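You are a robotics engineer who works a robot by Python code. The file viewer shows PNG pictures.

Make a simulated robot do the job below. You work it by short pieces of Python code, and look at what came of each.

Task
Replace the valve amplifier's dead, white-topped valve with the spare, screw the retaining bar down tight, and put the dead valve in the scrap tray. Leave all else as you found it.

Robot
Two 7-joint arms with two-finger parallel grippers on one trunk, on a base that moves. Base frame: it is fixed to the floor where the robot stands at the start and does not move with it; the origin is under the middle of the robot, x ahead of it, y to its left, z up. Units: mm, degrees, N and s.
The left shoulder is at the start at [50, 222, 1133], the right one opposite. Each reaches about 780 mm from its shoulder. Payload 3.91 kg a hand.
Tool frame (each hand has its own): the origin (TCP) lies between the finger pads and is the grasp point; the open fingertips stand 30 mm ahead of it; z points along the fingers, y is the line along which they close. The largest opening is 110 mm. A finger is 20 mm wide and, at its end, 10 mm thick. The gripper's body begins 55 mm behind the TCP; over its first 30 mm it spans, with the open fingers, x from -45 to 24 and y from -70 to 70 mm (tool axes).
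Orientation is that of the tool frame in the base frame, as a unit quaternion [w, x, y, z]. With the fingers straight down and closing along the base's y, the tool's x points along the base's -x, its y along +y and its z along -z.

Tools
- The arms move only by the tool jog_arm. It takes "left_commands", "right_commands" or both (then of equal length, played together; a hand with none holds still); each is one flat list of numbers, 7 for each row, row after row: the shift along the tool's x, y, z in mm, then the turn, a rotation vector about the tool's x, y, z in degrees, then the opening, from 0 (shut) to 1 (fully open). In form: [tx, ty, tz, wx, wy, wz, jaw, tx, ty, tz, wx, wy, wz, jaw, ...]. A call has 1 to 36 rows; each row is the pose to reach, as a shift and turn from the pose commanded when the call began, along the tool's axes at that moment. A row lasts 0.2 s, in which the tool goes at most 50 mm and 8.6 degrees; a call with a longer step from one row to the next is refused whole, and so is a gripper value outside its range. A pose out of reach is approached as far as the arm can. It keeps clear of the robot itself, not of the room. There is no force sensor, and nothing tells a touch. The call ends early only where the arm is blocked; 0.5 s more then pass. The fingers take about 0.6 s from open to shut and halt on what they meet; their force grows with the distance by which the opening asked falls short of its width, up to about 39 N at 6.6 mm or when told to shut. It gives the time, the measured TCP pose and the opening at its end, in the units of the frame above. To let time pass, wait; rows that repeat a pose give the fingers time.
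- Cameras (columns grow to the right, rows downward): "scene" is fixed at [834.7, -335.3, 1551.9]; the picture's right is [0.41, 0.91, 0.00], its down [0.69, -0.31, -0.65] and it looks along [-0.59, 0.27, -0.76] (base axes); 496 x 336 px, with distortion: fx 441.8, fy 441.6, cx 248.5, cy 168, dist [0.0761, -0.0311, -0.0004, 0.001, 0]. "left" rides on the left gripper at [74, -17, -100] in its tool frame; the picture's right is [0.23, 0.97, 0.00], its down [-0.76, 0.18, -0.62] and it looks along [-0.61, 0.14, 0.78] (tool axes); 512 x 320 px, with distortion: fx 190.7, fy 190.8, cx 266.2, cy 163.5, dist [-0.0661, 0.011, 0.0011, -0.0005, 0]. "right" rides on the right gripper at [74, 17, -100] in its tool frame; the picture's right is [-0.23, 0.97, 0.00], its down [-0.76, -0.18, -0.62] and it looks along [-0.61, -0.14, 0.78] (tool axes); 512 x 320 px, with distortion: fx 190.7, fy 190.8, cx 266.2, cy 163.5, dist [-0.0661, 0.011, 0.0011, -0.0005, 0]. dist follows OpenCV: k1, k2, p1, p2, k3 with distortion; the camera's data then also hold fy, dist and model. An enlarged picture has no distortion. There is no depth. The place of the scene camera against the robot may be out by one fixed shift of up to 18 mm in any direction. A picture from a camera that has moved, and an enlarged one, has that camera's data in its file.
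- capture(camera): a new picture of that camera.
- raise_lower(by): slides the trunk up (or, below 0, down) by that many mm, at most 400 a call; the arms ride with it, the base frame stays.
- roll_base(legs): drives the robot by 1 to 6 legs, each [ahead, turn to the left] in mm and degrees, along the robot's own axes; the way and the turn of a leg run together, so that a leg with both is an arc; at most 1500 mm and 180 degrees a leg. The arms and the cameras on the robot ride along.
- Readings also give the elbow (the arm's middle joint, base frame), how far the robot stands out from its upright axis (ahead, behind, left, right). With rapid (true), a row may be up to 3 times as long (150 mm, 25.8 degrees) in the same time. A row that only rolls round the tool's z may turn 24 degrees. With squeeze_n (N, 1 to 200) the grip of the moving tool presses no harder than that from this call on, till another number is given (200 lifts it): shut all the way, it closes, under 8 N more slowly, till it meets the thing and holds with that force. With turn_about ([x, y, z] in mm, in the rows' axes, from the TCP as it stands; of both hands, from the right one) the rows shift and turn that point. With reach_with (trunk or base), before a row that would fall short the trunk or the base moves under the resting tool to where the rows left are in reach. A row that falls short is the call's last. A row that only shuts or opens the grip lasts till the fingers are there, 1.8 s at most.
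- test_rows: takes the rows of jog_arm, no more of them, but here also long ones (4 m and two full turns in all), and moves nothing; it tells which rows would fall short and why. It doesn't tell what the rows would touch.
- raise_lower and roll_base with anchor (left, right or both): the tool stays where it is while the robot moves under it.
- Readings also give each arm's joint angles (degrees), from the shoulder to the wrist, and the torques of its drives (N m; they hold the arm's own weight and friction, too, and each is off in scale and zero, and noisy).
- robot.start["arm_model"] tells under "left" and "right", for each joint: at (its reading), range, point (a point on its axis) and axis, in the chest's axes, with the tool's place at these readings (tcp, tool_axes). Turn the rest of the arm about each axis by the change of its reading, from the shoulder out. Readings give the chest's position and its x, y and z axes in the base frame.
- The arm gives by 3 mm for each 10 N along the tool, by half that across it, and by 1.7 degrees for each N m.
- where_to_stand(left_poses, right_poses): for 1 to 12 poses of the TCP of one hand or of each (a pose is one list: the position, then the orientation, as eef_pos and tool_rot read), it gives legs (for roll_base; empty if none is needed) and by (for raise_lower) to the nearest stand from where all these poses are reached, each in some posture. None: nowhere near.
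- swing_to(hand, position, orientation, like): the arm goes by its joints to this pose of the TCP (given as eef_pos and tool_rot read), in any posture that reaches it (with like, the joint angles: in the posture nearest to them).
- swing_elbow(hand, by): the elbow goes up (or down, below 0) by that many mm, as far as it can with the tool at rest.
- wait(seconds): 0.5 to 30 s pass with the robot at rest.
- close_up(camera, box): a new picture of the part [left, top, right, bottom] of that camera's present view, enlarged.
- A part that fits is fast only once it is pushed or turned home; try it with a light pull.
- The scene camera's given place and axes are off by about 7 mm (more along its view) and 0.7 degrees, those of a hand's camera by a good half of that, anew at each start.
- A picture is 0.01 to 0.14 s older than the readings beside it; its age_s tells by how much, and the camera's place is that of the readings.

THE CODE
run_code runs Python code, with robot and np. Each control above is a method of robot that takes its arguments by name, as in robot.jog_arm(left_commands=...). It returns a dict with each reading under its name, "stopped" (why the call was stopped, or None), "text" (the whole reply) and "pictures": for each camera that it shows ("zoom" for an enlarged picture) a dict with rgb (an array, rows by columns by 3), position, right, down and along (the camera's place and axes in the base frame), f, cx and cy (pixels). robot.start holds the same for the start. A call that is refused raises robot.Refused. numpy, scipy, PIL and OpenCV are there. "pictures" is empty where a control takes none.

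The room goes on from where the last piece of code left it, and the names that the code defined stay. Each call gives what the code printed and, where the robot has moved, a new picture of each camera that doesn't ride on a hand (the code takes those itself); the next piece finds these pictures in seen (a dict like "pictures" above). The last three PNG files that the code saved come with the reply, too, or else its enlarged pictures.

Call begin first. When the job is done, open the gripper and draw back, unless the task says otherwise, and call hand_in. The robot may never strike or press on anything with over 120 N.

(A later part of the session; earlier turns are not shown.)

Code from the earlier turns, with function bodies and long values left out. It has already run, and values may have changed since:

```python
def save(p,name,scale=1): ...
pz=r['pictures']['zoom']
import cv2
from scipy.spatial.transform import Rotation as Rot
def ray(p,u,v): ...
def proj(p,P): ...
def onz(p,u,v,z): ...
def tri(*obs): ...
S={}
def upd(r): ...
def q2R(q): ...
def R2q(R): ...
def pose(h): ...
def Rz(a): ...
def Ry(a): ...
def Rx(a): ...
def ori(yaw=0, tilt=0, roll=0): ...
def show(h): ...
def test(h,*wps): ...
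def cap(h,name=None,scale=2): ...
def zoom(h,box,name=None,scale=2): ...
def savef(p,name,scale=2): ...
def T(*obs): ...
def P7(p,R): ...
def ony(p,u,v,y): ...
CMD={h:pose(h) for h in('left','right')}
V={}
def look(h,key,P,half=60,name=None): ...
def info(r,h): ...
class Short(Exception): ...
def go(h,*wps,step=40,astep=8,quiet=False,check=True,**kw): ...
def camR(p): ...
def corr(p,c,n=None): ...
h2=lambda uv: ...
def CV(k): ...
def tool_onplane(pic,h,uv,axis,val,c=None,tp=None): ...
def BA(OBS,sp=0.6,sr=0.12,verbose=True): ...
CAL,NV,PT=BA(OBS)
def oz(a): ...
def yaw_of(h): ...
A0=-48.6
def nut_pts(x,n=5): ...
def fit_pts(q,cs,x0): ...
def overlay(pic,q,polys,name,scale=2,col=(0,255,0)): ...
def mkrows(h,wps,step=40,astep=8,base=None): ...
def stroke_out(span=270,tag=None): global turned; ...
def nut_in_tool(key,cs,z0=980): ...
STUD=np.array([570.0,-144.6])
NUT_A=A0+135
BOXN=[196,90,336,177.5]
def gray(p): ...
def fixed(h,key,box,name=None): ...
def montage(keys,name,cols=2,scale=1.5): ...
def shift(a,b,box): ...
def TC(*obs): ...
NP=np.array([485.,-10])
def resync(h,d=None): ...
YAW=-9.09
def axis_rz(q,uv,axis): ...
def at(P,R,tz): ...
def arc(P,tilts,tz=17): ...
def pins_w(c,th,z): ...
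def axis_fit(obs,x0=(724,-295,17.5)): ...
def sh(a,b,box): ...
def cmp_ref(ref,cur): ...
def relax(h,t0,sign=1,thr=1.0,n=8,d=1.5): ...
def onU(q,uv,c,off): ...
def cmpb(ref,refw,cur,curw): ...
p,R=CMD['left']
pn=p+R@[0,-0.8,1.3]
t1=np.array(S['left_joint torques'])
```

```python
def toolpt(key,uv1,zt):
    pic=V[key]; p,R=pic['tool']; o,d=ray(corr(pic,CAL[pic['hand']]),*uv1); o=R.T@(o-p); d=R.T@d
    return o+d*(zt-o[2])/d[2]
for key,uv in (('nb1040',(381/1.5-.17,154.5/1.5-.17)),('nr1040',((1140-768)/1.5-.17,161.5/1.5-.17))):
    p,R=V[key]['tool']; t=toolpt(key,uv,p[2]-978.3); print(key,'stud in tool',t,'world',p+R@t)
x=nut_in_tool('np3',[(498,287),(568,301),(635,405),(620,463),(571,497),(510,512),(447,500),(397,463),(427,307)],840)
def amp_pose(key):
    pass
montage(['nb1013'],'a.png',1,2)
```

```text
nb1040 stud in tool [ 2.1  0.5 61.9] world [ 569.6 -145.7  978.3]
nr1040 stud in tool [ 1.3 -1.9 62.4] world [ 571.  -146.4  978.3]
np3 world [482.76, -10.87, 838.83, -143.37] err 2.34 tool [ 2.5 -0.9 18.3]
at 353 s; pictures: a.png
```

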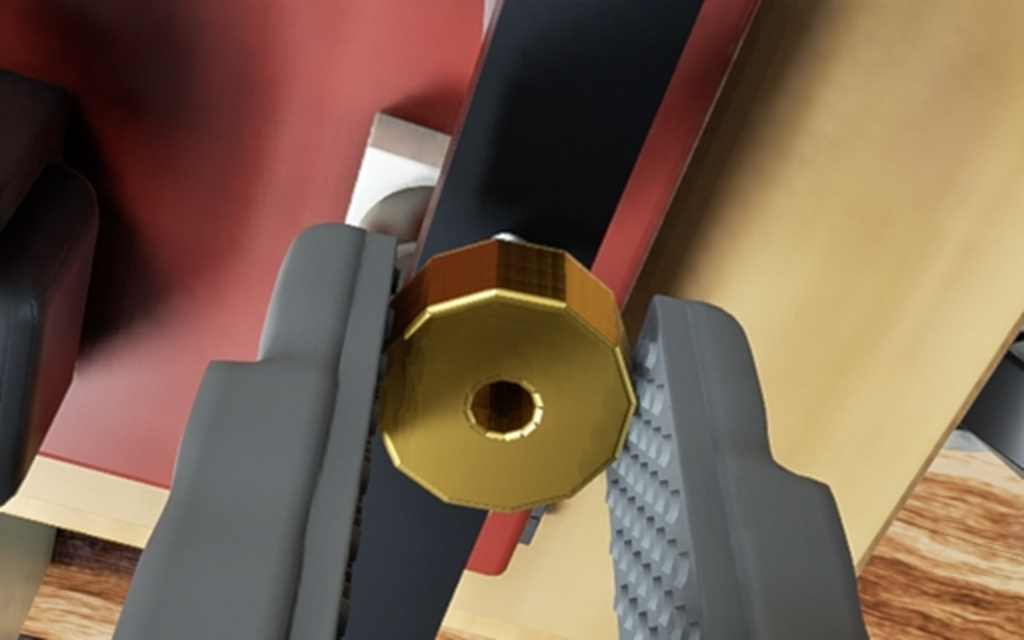

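```python
zt=1013-966
print('stud foot near edge',toolpt('nb1013',h2((507,233)),zt))
for a,b in [((487,30),(700,0)),((420,255),(593,270))]: print(toolpt('nb1013',h2(a),zt),toolpt('nb1013',h2(b),zt))
print('hole now',toolpt('nb1013',h2((504,408)),18),'hole before',toolpt('nr1013',h2((507,413)),16.5))
x=nut_in_tool('nb1013',[(498,289),(568,301),(618,345),(637,404),(621,462),(573,498),(510,513),(447,501),(397,465),(427,309)],995)
```

```text
stud foot near edge [ 6.2 -2.6 47. ]
[28.3 -9.9 47. ] [36.4 10.8 47. ]
[  1.1 -11.8  47. ] [ 4.   8.3 47. ]
hole now [ 1.4 -1.5 18. ] hole before [ 3.  -0.6 16.5]
nb1013 world [568.65, -141.68, 990.68, 21.75] err 14.03 tool [-2.3  1.  22.3]
at 353 s; pictures: none, as the robot has not moved
```

```python
MOUNT={}
for h in('left','right'):
    ts=[];Rs=[]
    for k,v in V.items():
        if v.get('hand')==h and not k.endswith('_full'):
            p,R=v['tool']; ts.append(R.T@(v['position']-p)); Rs.append(R.T@camR(v))
    ts=np.array(ts); MOUNT[h]=(np.median(ts,0),Rot.from_matrix(np.array(Rs)).mean().as_matrix()); print(h,len(ts),np.round(ts.mean(0),2).tolist(),np.round(ts.std(0),2).tolist())
def intool(key):
    pic=dict(V[key]); t,R=MOUNT[pic['hand']]; pic['position']=t; pic['right'],pic['down'],pic['along']=R.T
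    return corr(pic,CAL[pic['hand']])
def toolpt(key,uv1,zt):
    o,d=ray(intool(key),*uv1); return o+d*(zt-o[2])/d[2]
def nut_tool(key,cs,z0=18):
    q=intool(key); best=None
    for a0 in (5,15,25):
        x,e=fit_pts(q,cs,[0,0,z0,a0])
        if best is None or e<best[1]: best=(x,e)
    print(key,np.round(best[0],2).tolist(),round(best[1],2)); return best[0]
print('stud foot near edge',toolpt('nb1013',h2((507,233)),zt))
for a,b in [((487,30),(700,0)),((420,255),(593,270))]: print(toolpt('nb1013',h2(a),zt),toolpt('nb1013',h2(b),zt))
print('stud top at 1040',toolpt('nb1040',(381/1.5-.17,154.5/1.5-.17),61.9),toolpt('nr1040',((1140-768)/1.5-.17,161.5/1.5-.17),62.4))
print('hole now',toolpt('nb1013',h2((504,408)),18),'hole before',toolpt('nr1013',h2((507,413)),16.5))
x=nut_tool('nb1013',[(498,289),(568,301),(618,345),(637,404),(621,462),(573,498),(510,513),(447,501),(397,465),(427,309)])
x=nut_tool('nr1040',[(499,293),(569,305),(620,349),(640,410),(622,467),(576,503),(512,518),(449,506),(398,469),(427,313)])
```

```text
left 78 [73.57, -17.36, -100.25] [0.89, 0.81, 0.84]
right 65 [73.47, 16.92, -100.49] [0.94, 0.74, 0.92]
stud foot near edge [ 5.8 -1.8 47. ]
[27.7 -9.1 47. ] [35.8 11.5 47. ]
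[  0.7 -11.   47. ] [ 3.6  9.  47. ]
stud top at 1040 [ 2.1 -0.9 61.9] [ 0.3 -2.1 62.4]
hole now [ 1.1 -0.7 18. ] hole before [ 1.6 -0.5 16.5]
nb1013 [0.77, -0.64, 18.59, 13.94] 1.86
nr1040 [0.94, -0.52, 17.55, 13.8] 2.04
at 353 s; pictures: none, as the robot has not moved
```

```python
p,R=CMD['left']; NI=(p+R@[1.5,-0.3,0])[:2]; print(NI)
ks=[]
for zz in (1011,1009,1007,1005,1003,1001,999.5,998,996.5,995):
    go('left',([*NI,zz],None),quiet=True); p=pose('left')[0]; dt=np.array(S['left_joint torques'])-t1
    k='nb_%g'%zz; fixed('left',k,BOXN); ks.append(k)
    print(zz,p,np.round(dt,2).tolist(),S['left_opening'],sh('nb1013',k,(205,135,300,240)))
    if dt[0]<-1.5: break
montage(ks[-6:],'a.png',3,1); save(V[k],'b.png',2)
```

```text
[ 570.2 -146.1]
1011 [ 568.2 -146.6 1012.7] [-0.34, -0.32, -0.13, -0.02, 0.01, 0.03, 0.06] 25.5 [0.0, 0.05, 1.0]
1009 [ 569.4 -146.7 1009.1] [-0.47, 0.24, -0.15, 0.42, 0.01, -0.01, 0.07] 25.5 [-0.0, 0.04, 1.0]
1007 [ 568.9 -147.2 1009.2] [-0.82, 0.39, -0.4, 0.48, -0.01, 0.0, 0.04] 25.5 [-0.02, 0.06, 0.99]
1005 [ 570.3 -146.5 1006.3] [-0.76, 0.17, -0.34, 0.52, 0.09, 0.0, 0.04] 25.5 [-0.03, 0.05, 0.99]
1003 [ 570.2 -146.8 1003.7] [-0.43, 0.09, -0.07, 0.46, 0.03, 0.03, 0.03] 25.5 [-0.03, 0.05, 0.99]
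1001 [ 569.9 -146.3 1002. ] [-0.69, 0.05, -0.29, 0.39, 0.01, -0.01, 0.03] 25.5 [-0.01, 0.07, 0.98]
999.5 [ 569.4 -146.4 1000.1] [0.55, 0.1, 0.44, 0.88, 0.3, 0.3, 0.07] 25.5 [-0.12, -0.08, 0.79]
998 [ 569.3 -146.4 1000.1] [-1.51, -1.95, -0.15, 0.4, 0.26, -0.24, 0.04] 25.5 [-0.13, -0.08, 0.79]
at 358 s; pictures: scene, a.png, b.png
```

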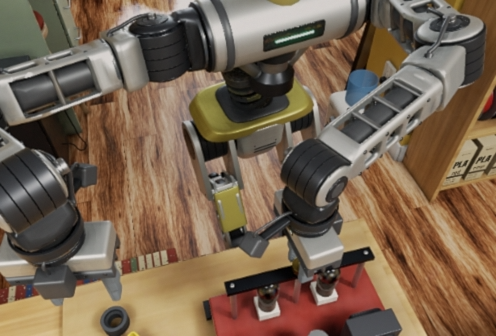

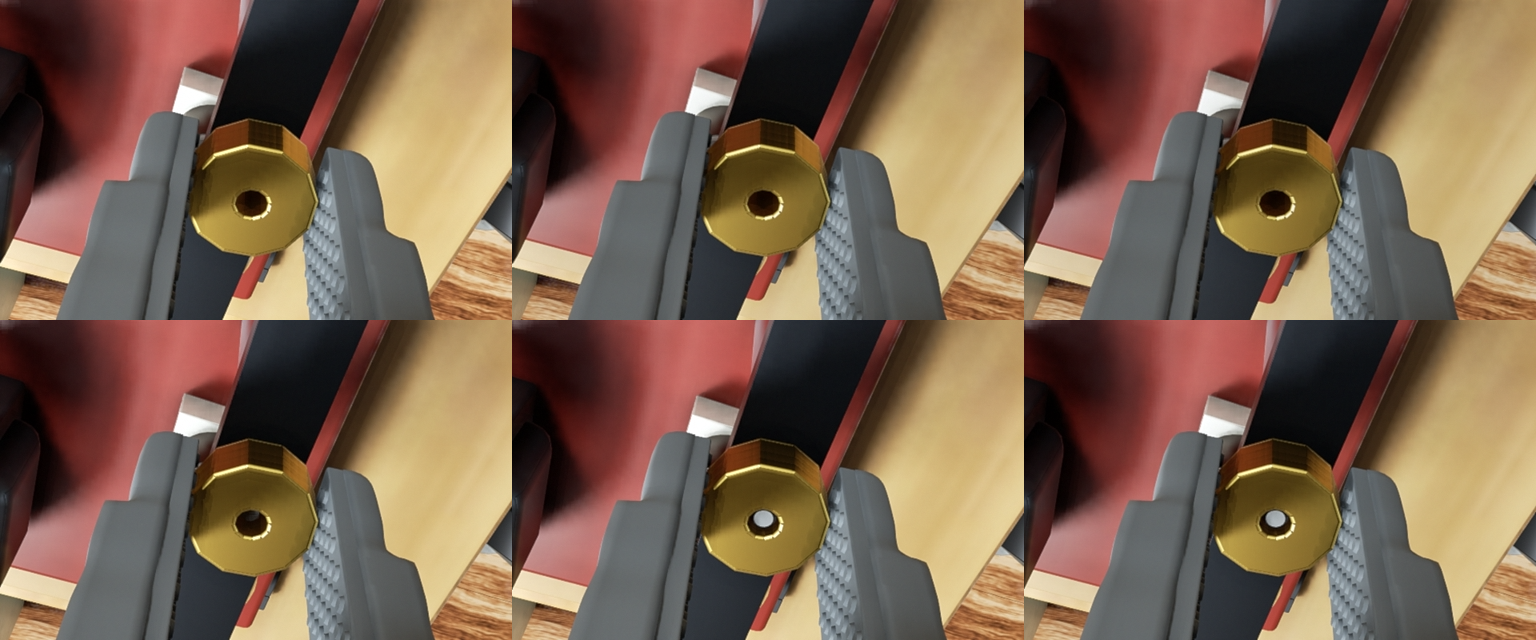

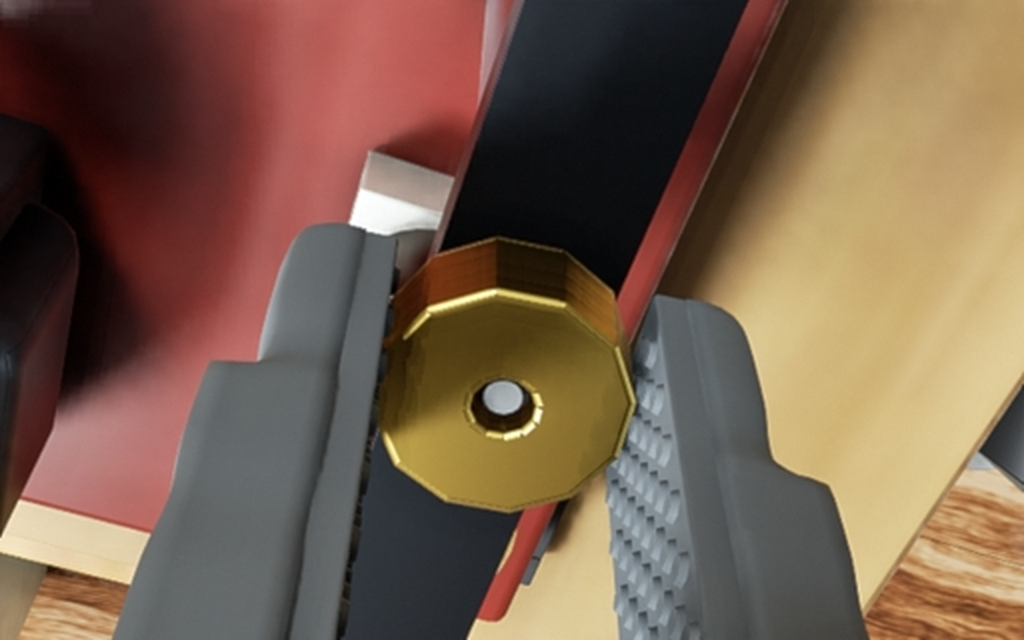

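```python
NC=NI+oz(NUT_A)[:2,:2]@[0.8,-0.5]
def tcp_for(a,z,off=(0.8,-0.5)): return [*(NC-oz(a)[:2,:2]@np.array(off)),z]
for a,zz in ((56.4,998.3),(11.4,998.2),(-48.6,998.1)):
    go('left',(tcp_for(a,zz),oz(a))); print(S['left_joint torques'])
pa=pose('left')[0]
go('left',(tcp_for(-48.6,1002),None)); print('rise',pose('left')[0][2]-pa[2],S['left_joint torques'])
go('left',(tcp_for(-48.6,999),None),quiet=True)
go('left',(None,None,0.40),(None,None,0.40),(None,None,0.40))
fixed('left','sc1',BOXN,'a.png')
```

```text
left pos [ 568.9 -146.2 1000. ] err [-1.8 -0.2  1.7] rot err [0.11, -0.2, -0.09] open 25.5 t 358.7
[11.32, 0.69, 3.8, -1.7, -0.36, -0.62, -0.04]
left pos [ 568.9 -145.4  999.5] err [-2.4  0.9  1.3] rot err [0.22, 0.14, -0.04] open 25.5 t 360.3
[12.83, 0.24, 3.96, -3.07, -0.82, -1.29, -0.05]
left pos [ 569.7 -143.9 1000. ] err [-1.9  3.3  1.9] rot err [0.31, -0.14, 0.03] open 25.5 t 362.2
[11.75, -0.84, 4.62, -1.43, -0.53, -1.97, -0.03]
left pos [ 569.8 -144.  1000. ] err [-1.8  3.2 -2. ] rot err [0.41, 0.07, -0.07] open 25.5 t 362.5
rise 0.0 [15.61, -0.04, 6.47, -1.96, -0.4, -1.81, 0.01]
left pos [ 570.8 -147.2  999.3] err [-0.8  0.   0.3] rot err [-0.25, -0.27, -0.07] open 44.4 t 364.0
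at 364 s; pictures: scene, a.png
```

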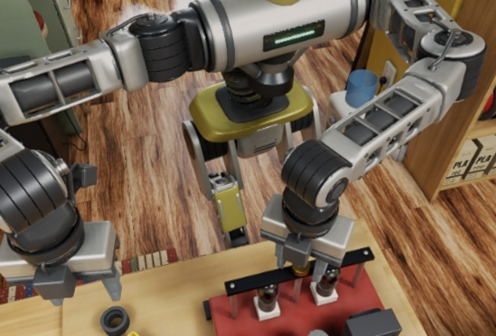

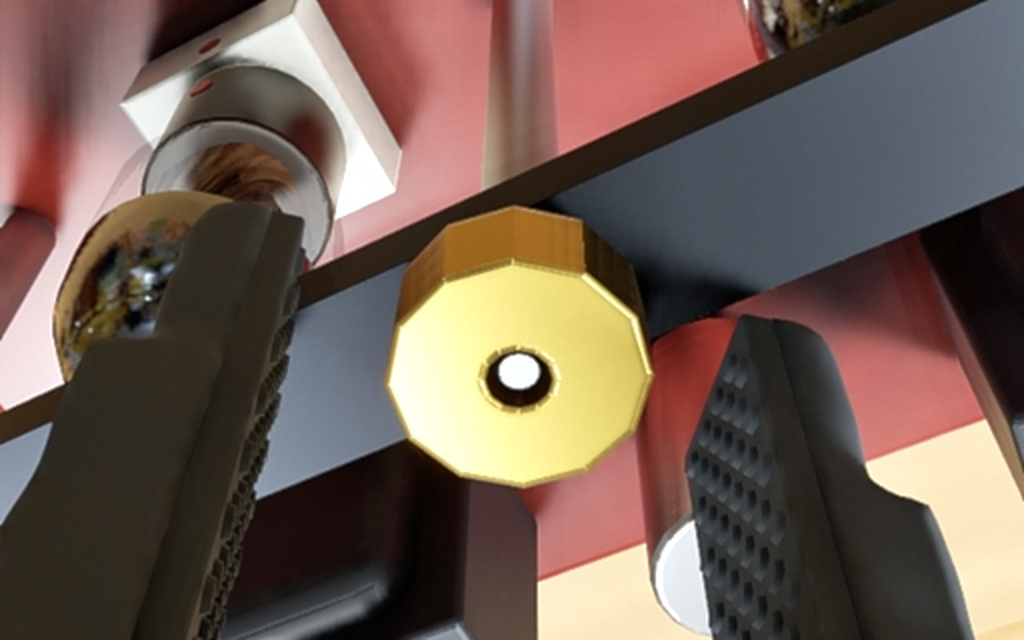

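```python
p,R=pose('left'); t=toolpt('sc1',h2((519,378)),18.5); print(t,p+R@t)
STUD=np.array([569.9,-144.4]); turned_in=135
AH=A0+270
def stroke_in(z0,z1,seg=90,tq_lim=0.15):
    global turned_in
    go('left',([*STUD,z0],None),quiet=True)
    go('left',(None,oz(A0+135)),(None,oz(AH)),astep=22.6,quiet=True)
    go('left',(None,None,0.0),(None,None,0.0),(None,None,0.0),quiet=True,squeeze_n=30)
    n=int(round(270/seg))
    for i in range(1,n+1):
        go('left',([*STUD,z0+(z1-z0)*i/n],oz(AH-270*i/n)),quiet=True); turned_in+=270/n
        tq=S['left_joint torques']; print(turned_in,pose('left')[0],S['left_opening'],tq)
        if tq[6]<-tq_lim: return True
    go('left',(None,None,0.40),(None,None,0.40),quiet=True)
    return False
for i,(z0,z1) in enumerate([(999,998.25),(998.5,997.75),(998.3,997.55)]):
    tight=stroke_in(z0,z1)
    fixed('left','sc%d'%(i+2),BOXN)
    if tight: break
montage(['sc1','sc2','sc3','sc4'][:i+2],'a.png')
```

```text
[ 4.6 -0.  18.5] [ 567.8 -143.8  980.8]
225.0 [ 569.  -145.3  998.6] 25.1 [12.25, 0.54, 3.84, -2.5, -0.29, -0.06, 0.03]
315.0 [ 571.1 -144.5 1000.9] 25.1 [12.04, 0.14, 4.13, -1.78, -0.16, -0.12, -0.03]
405.0 [ 570.6 -144.3  998.6] 25.1 [11.77, 0.69, 3.88, -0.67, 0.08, 0.63, 0.01]
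495.0 [ 569.5 -145.2  998.9] 25.2 [12.28, 2.65, 3.36, -2.45, -0.4, 0.16, 0.07]
585.0 [ 570.4 -144.9  999. ] 25.2 [11.84, 0.31, 4.09, -0.77, 0.19, 0.18, -0.06]
675.0 [ 570.3 -145.3  998.7] 25.2 [12.05, 0.88, 3.36, -0.64, 0.05, 0.61, -0.07]
765.0 [ 569.6 -144.7  999.9] 25.2 [12.11, 1.23, 4.03, -2.5, -0.22, -0.14, -0.03]
855.0 [ 569.5 -144.7  999.6] 25.2 [12.11, 0.89, 3.95, -1.73, -0.15, -0.08, -0.03]
945.0 [ 569.8 -145.3  999.4] 25.2 [12.11, -0.04, 3.95, -1.06, -0.07, -0.03, -0.03]
at 405 s; pictures: scene, a.png
```

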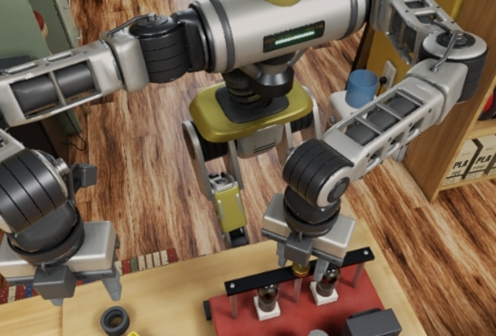

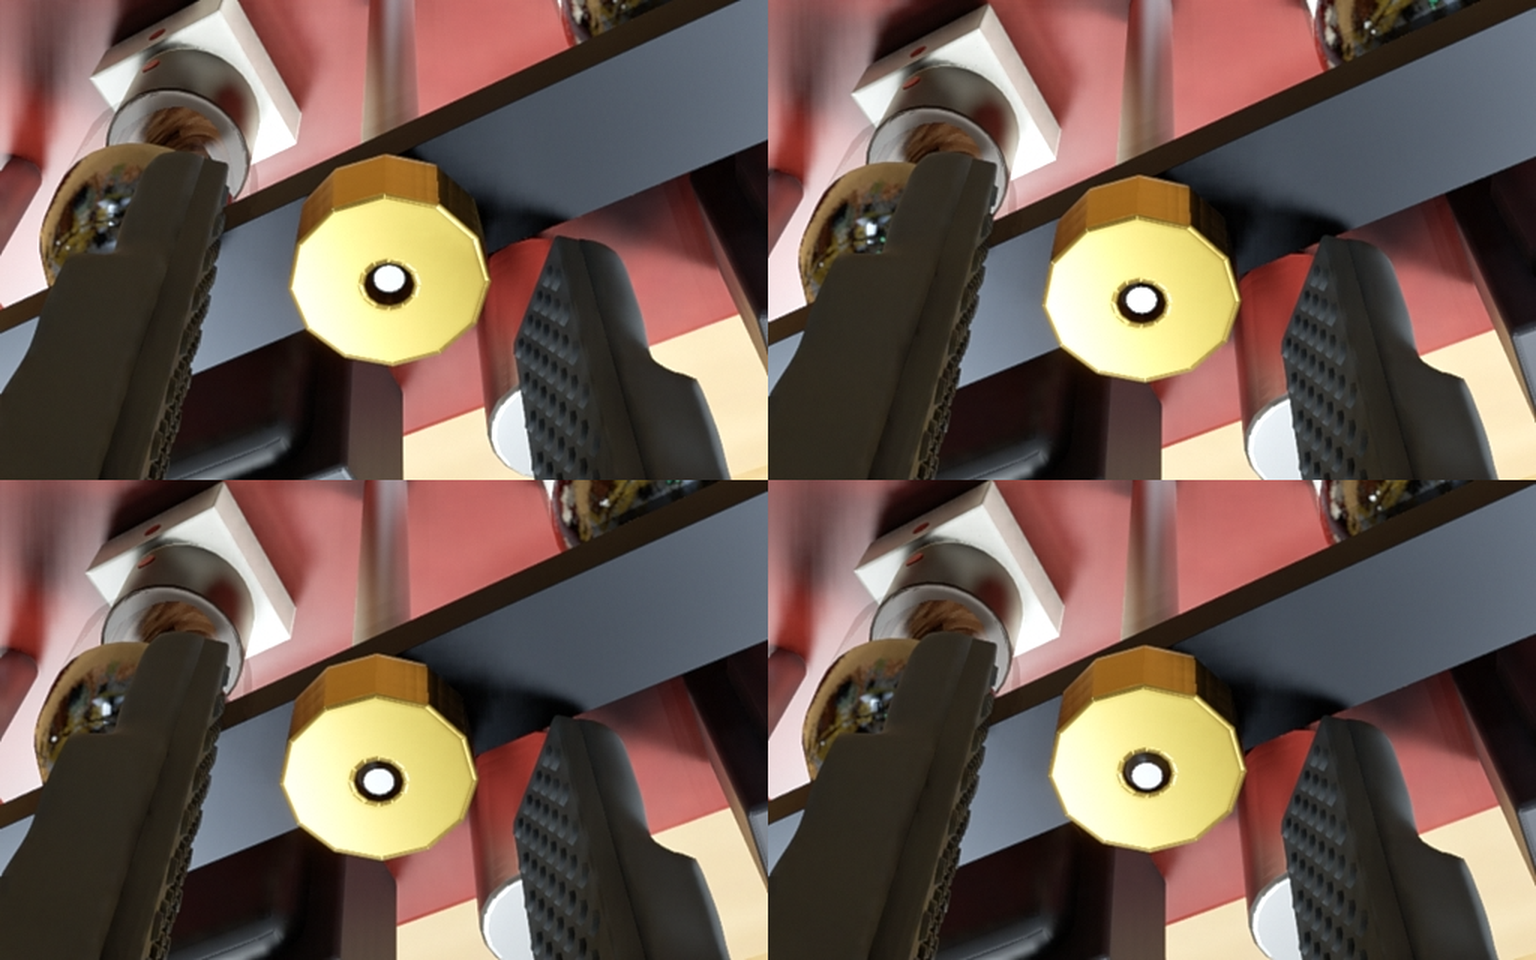

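```python
tight=stroke_in(997.8,997.05,seg=45)
if not tight:
    fixed('left','sc5',BOXN,'a.png')
    tight=stroke_in(997.2,996.5,seg=15,tq_lim=0.14)
print(tight,turned_in,yaw_of('left'))
fixed('left','sc6',BOXN,'b.png')
```

```text
990.0 [ 570.  -145.3  999.1] 25.4 [11.95, 1.81, 3.84, -2.13, 0.03, 0.27, -0.04]
1035.0 [ 569.9 -145.4  998.9] 25.4 [12.03, 1.37, 3.91, -1.75, -0.11, -0.08, -0.01]
1080.0 [ 568.1 -145.   999.2] 25.4 [12.17, 0.8, 3.83, -2.01, -0.11, -0.1, -0.05]
1125.0 [ 567.9 -145.   999.1] 25.4 [11.72, 0.62, 3.99, -0.83, 0.14, 0.31, -0.02]
1170.0 [ 568.  -144.8  999. ] 25.4 [12.19, 0.32, 4.22, -1.23, -0.14, -0.14, -0.04]
1215.0 [ 568.  -144.8  998.9] 25.4 [12.13, -0.17, 4.11, -1.24, -0.1, -0.03, -0.01]
1230.0 [ 568.1 -144.9  999.4] 25.2 [11.83, 1.92, 3.72, -3.11, -0.2, -0.03, -0.05]
1245.0 [ 568.1 -144.8  999.4] 25.2 [11.76, 2.18, 3.13, -2.64, -0.08, 0.75, 0.01]
1260.0 [ 568.1 -144.8  999.3] 25.2 [11.11, 1.49, 3.13, -1.7, -0.03, 0.23, 0.02]
1275.0 [ 568.  -144.9  999.3] 25.2 [11.8, 1.58, 3.64, -1.71, -0.02, 0.37, -0.02]
1290.0 [ 568.2 -144.9  999.2] 25.2 [12.14, 0.86, 3.75, -2.79, -0.22, 0.04, -0.03]
1305.0 [ 568.2 -144.9  999.2] 25.2 [11.85, 1.11, 3.88, -2.45, -0.12, 0.01, -0.04]
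1320.0 [ 568.1 -144.9  999.1] 25.2 [11.93, 0.84, 3.49, -1.54, 0.0, 0.52, -0.07]
1335.0 [ 568.  -144.8  999.1] 25.2 [12.27, 1.7, 3.39, -1.43, -0.16, 0.44, -0.02]
1350.0 [ 568.  -144.9  999.1] 25.2 [12.11, 0.75, 4.13, -1.69, -0.11, -0.13, -0.02]
1365.0 [ 568.  -144.9  999. ] 25.2 [11.62, 0.9, 3.94, -0.97, 0.05, 0.25, 0.0]
1380.0 [ 568.  -144.8  999. ] 25.2 [12.27, 0.98, 4.05, -1.33, -0.23, -0.21, 0.0]
1395.0 [ 567.9 -144.9  998.9] 25.2 [12.52, 0.87, 4.23, -1.07, 0.14, 0.3, -0.02]
1410.0 [ 567.9 -144.9  998.9] 25.2 [12.35, 0.58, 4.5, -0.8, 0.22, 0.4, -0.02]
1425.0 [ 567.9 -144.8  998.9] 25.2 [13.09, 0.13, 4.36, -1.65, -0.15, 0.06, -0.06]
1440.0 [ 568.  -144.8  998.9] 25.2 [13.28, 0.77, 5.09, -1.05, -0.22, -0.31, -0.14]
1455.0 [ 568.  -144.8  998.9] 25.2 [13.4, -0.07, 4.88, -1.78, -0.29, -0.14, -0.21]
True 1455.0 -18.302048895501965
at 435 s; pictures: scene, a.png, b.png
```

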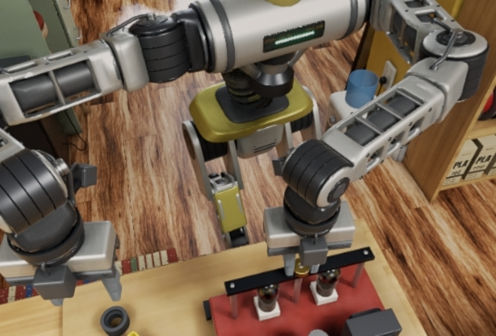

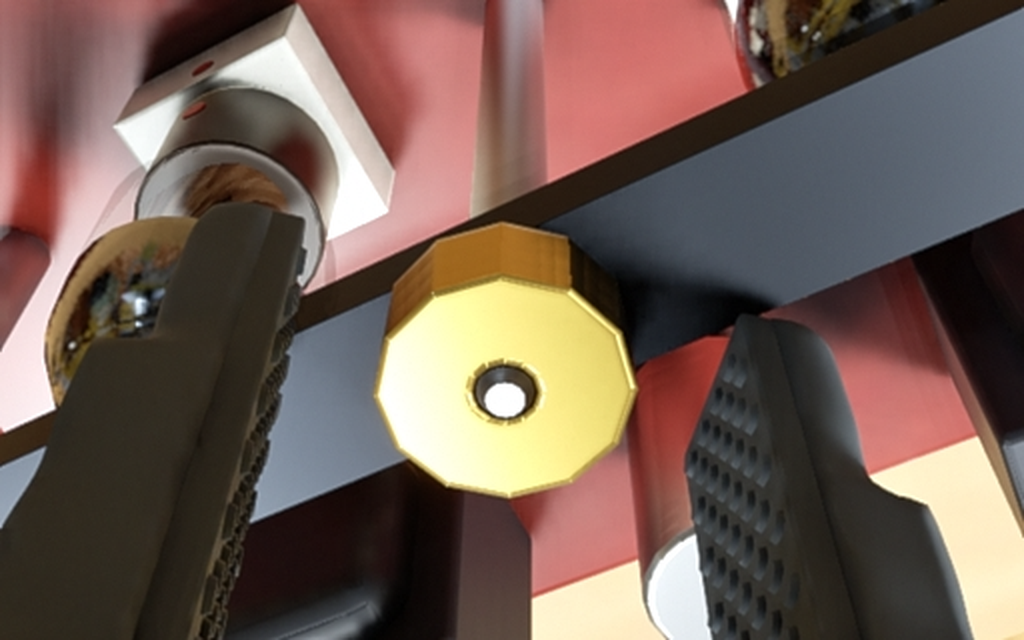

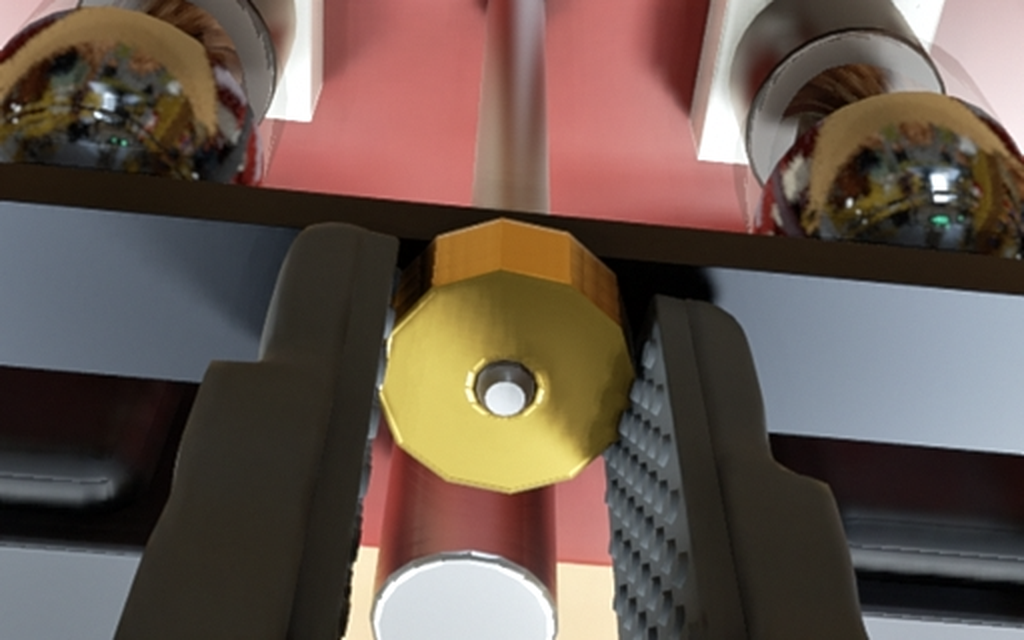

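```python
a=-18.6
pz_=CMD['left'][0]
for i in range(10):
    a-=3
    go('left',(pz_,oz(a)),quiet=True); tq=S['left_joint torques']; print(round(a,1),round(yaw_of('left'),2),S['left_opening'],pose('left')[0],tq)
    if tq[6]<-0.42 or S['left_opening']>25.6: break
fixed('left','sc7',BOXN,'a.png')
```

```text
-21.6 -20.98 25.2 [ 568.1 -144.8  998.9] [13.29, -0.04, 4.75, -1.66, -0.31, -0.09, -0.19]
-24.6 -24.24 25.3 [ 568.1 -144.9  998.9] [13.19, 0.0, 4.59, -0.71, 0.11, 0.15, -0.25]
-27.6 -27.18 25.3 [ 568.  -144.9  998.9] [12.71, 0.36, 4.66, -0.28, 0.17, 0.23, -0.25]
-30.6 -29.91 25.3 [ 568.  -144.8  999. ] [12.8, 0.07, 4.78, -0.56, 0.15, 0.29, -0.23]
-33.6 -33.1 25.3 [ 568.1 -144.9  999. ] [13.86, 0.39, 4.44, -0.84, -0.13, -0.16, -0.17]
-36.6 -36.22 25.3 [ 568.  -144.8  999. ] [12.46, 0.11, 4.12, -0.22, 0.21, 0.14, -0.31]
-39.6 -38.79 25.3 [ 568.  -144.7  999. ] [12.91, 0.07, 4.63, -0.09, 0.21, 0.21, -0.31]
-42.6 -42.09 25.3 [ 567.9 -144.6  999. ] [12.05, -0.14, 4.07, -0.2, 0.2, 0.25, -0.34]
-45.6 -45.03 25.3 [ 567.9 -144.6  998.9] [11.9, -0.81, 4.24, -1.05, -0.07, 0.04, -0.34]
-48.6 -47.9 25.3 [ 567.9 -144.8  999. ] [13.23, -0.5, 4.44, -0.92, -0.2, -0.15, -0.35]
at 440 s; pictures: scene, a.png
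```

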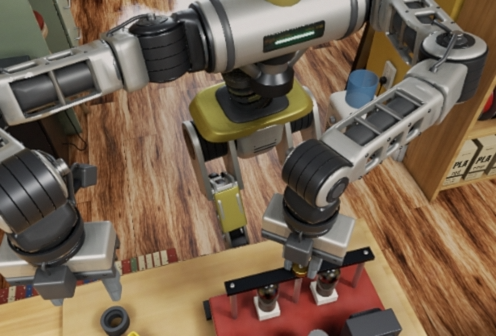

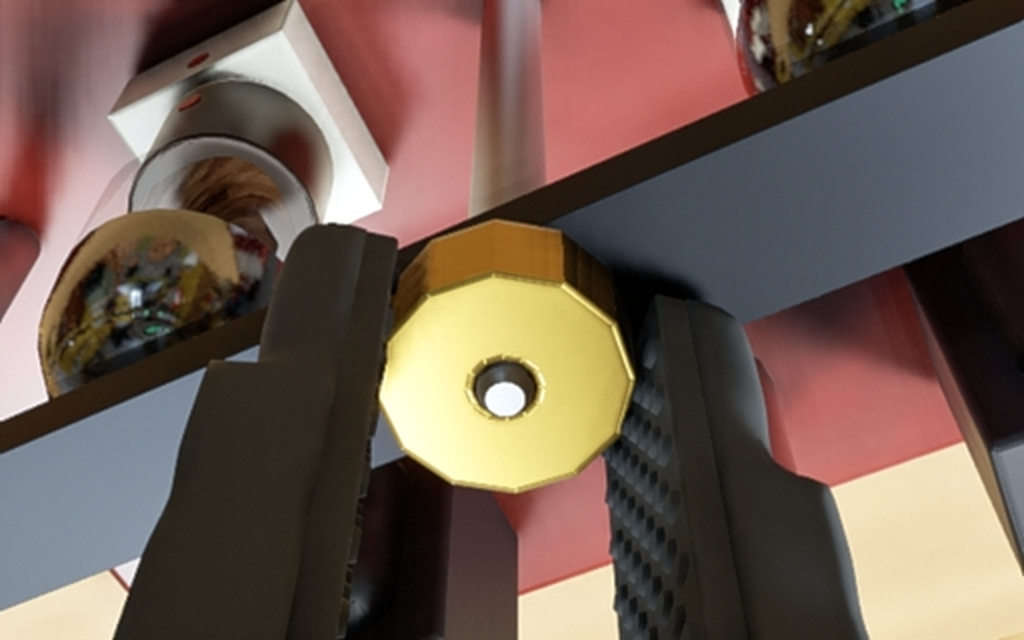

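```python
go('left',(pz_,oz(-48.0)),quiet=True)
go('left',(None,None,0.40),(None,None,0.40),(None,None,0.40),quiet=True)
go('left',([*STUD,996.8],oz(A0+90.8)),astep=8)
fixed('left','sc8',BOXN,'a.png')
go('left',(None,None,0.0),(None,None,0.0),(None,None,0.0),squeeze_n=39)
a=A0+90.8
for i in range(12):
    a-=3
    go('left',(None,oz(a)),quiet=True); tq=S['left_joint torques']; print(round(a,1),round(yaw_of('left'),2),S['left_opening'],pose('left')[0],tq)
    if tq[6]<-0.46 or S['left_opening']>25.8: break
fixed('left','sc9',BOXN,'b.png')
```

```text
left pos [ 569.4 -143.7  998. ] err [-0.5  0.7  1.2] rot err [0.07, 0.15, -0.11] open 44.7 t 444.6
left pos [ 569.5 -144.9  998.8] err [-0.4 -0.5  2. ] rot err [0.0, 0.0, 0.25] open 25.4 t 445.5
39.2 40.13 25.4 [ 569.5 -144.9  998.8] [11.68, 0.12, 4.36, -0.49, 0.22, 0.26, -0.32]
36.2 36.73 25.4 [ 569.5 -144.9  998.8] [11.93, -0.59, 4.12, -1.17, 0.18, 0.4, -0.39]
33.2 34.08 25.4 [ 569.4 -144.9  998.8] [12.59, 0.03, 4.54, -0.68, 0.21, 0.23, -0.4]
30.2 30.96 25.4 [ 569.4 -144.9  998.8] [12.01, 0.19, 4.3, -0.38, 0.16, 0.21, -0.4]
27.2 28.13 25.4 [ 569.4 -144.9  998.8] [11.88, 0.15, 4.25, -0.37, 0.12, 0.24, -0.38]
24.2 24.82 25.4 [ 569.4 -144.9  998.8] [11.95, 0.15, 4.25, -0.36, 0.15, 0.15, -0.43]
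21.2 21.68 25.4 [ 569.5 -144.9  998.8] [11.77, -0.19, 4.29, -0.34, 0.17, 0.21, -0.4]
18.2 19.11 25.4 [ 569.4 -144.9  998.8] [11.64, -0.72, 4.06, -0.39, 0.2, 0.38, -0.45]
15.2 16.1 25.4 [ 569.4 -144.9  998.8] [12.06, -0.27, 3.96, 0.01, 0.23, 0.25, -0.49]
at 450 s; pictures: scene, a.png, b.png
```

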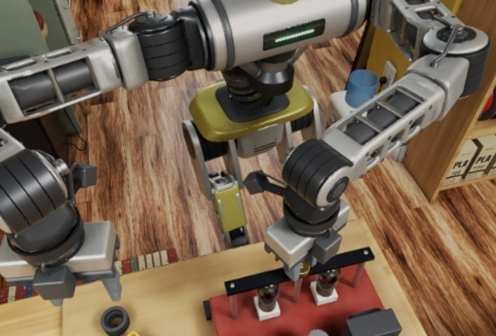

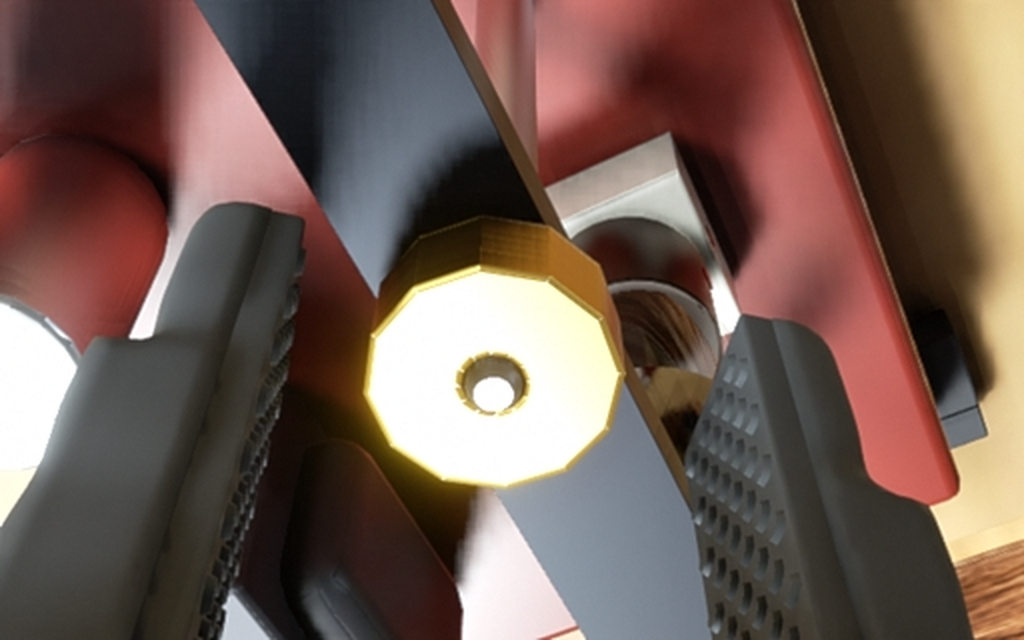

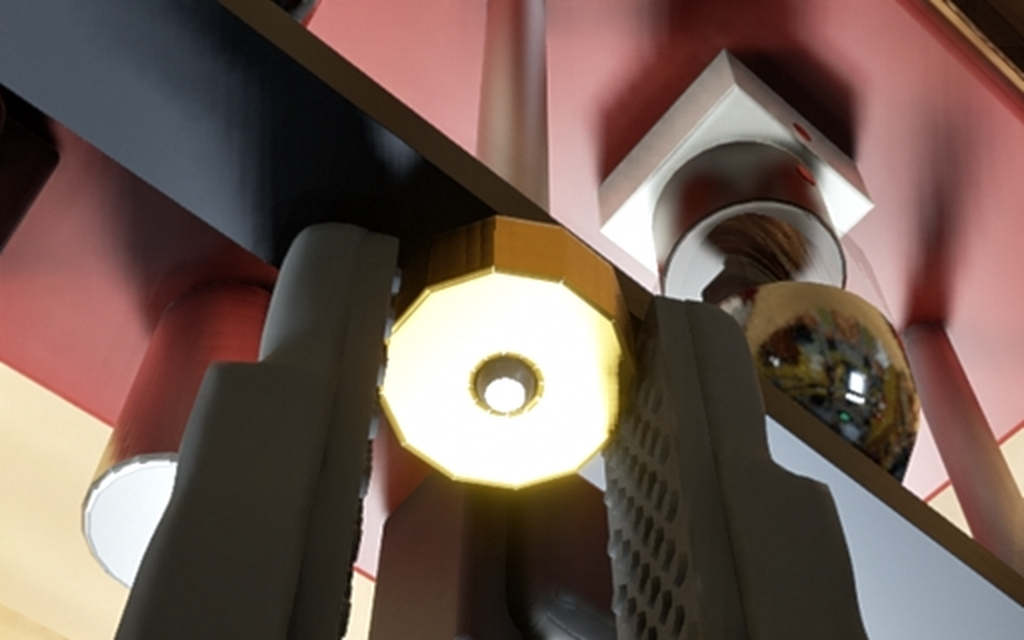

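```python
go('left',(None,oz(a+0.7)),quiet=True)
go('left',(None,None,0.3),(None,None,0.42),(None,None,0.42),quiet=True,squeeze_n=200)
go('left',([*STUD,1020],None),([*STUD,1070],None),step=20)
go('left',([490,-140,1050],ori(YAW,20,0),1.0),step=25)
look('left','fin1',[570,-144,925],130,'a.png')
go('left',([480,-50,1110],oz(0)),([450,200,1140],oz(0)),step=35)
go('right',([510,-430,1100],oz(-10),1.0))
save(cap('right'),'b.png',2)
zf=zoom('scene',[190,220,400,336],'c.png')
A=gray(pz);B=gray(zf)
for n,(l,t,r_,b_) in dict(pin1=(82,195,125,235),pin2=(395,115,437,152),sock2=(295,225,350,262),foot=(28,240,62,295)).items():
    m=cv2.matchTemplate(B[t-10:b_+10,l-10:r_+10],A[t:b_,l:r_],cv2.TM_CCOEFF_NORMED); _,mx,_,xy=cv2.minMaxLoc(m); print(n,np.array(xy)-10,round(mx,2))
```

```text
left pos [ 569.7 -143.2 1073.8] err [-0.2  1.2  3.8] rot err [-0.08, -0.24, 0.08] open 46.2 t 453.4
left pos [ 489.8 -138.5 1051.9] err [-0.2  1.5  1.9] rot err [-0.24, -0.32, -0.27] open 109.9 t 454.7
left pos [ 449.4  200.  1142.9] err [-0.6  0.   2.9] rot err [0.0, -0.11, 0.11] open 109.9 t 457.6
right pos [ 508.9 -429.9 1099.4] err [-1.1  0.1 -0.6] rot err [-0.01, -0.11, 0.13] open 110.1 t 458.6
pin1 [ 1 -1] 0.98
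pin2 [1 0] 0.98
sock2 [0 0] 0.99
foot [0 0] 0.97
at 459 s; pictures: scene, a.png, b.png, c.png
```

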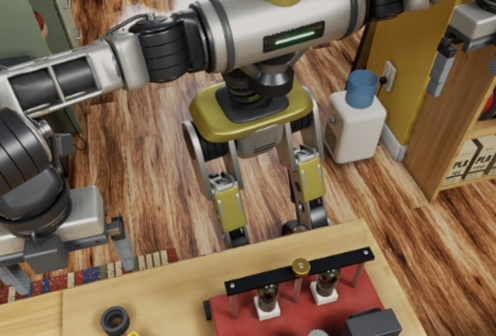

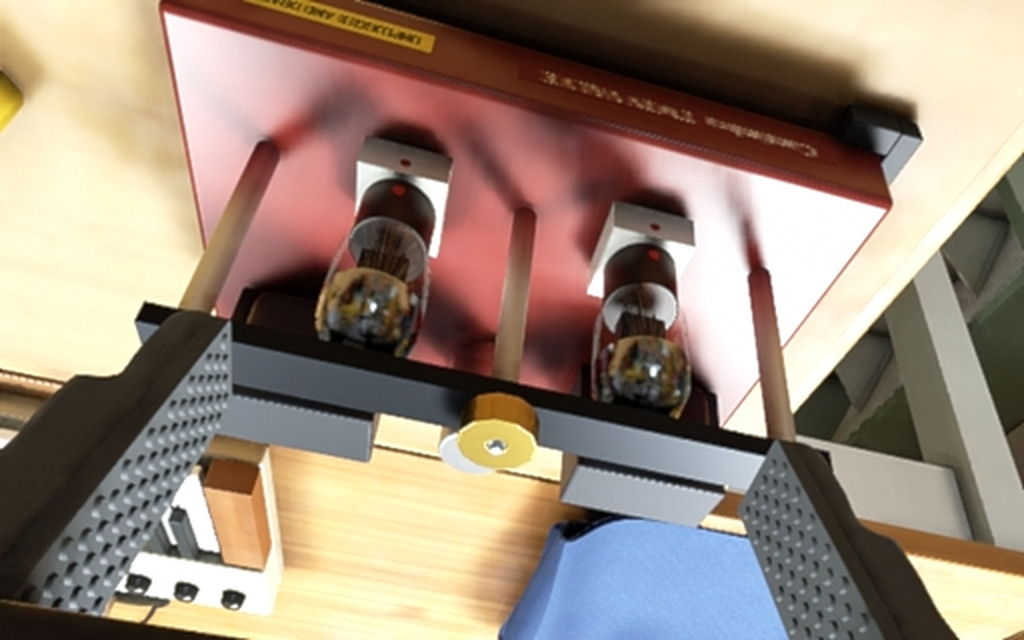

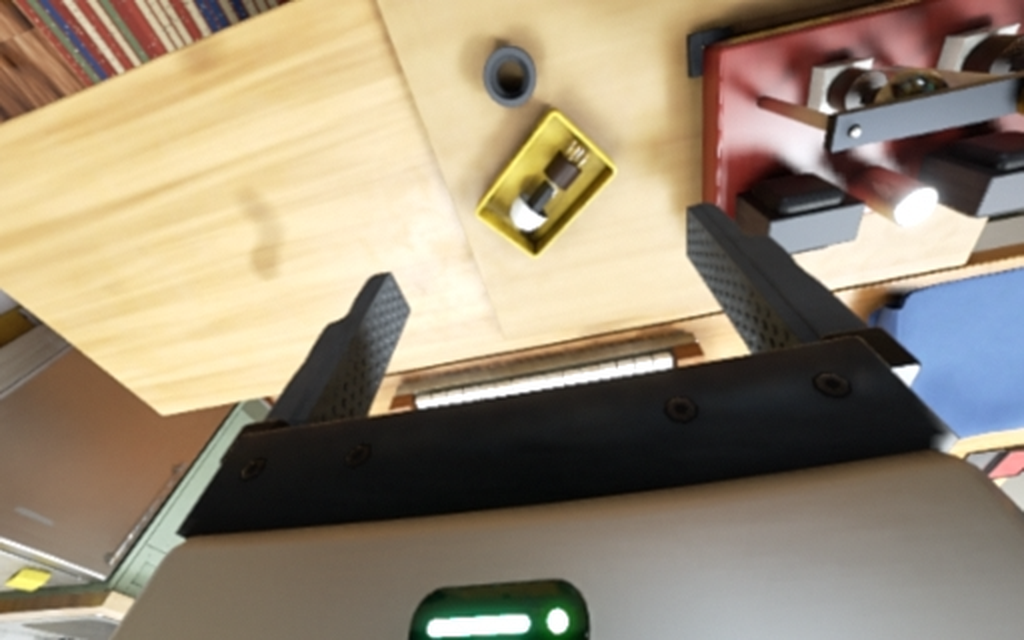

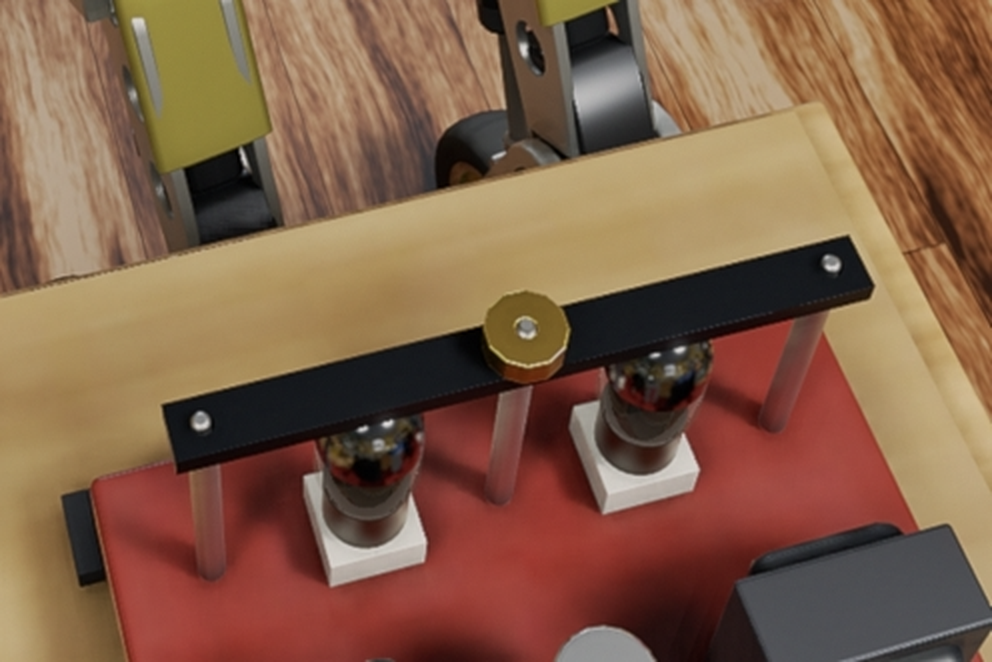

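Request:
hand_in()

```text
Handed in.
```

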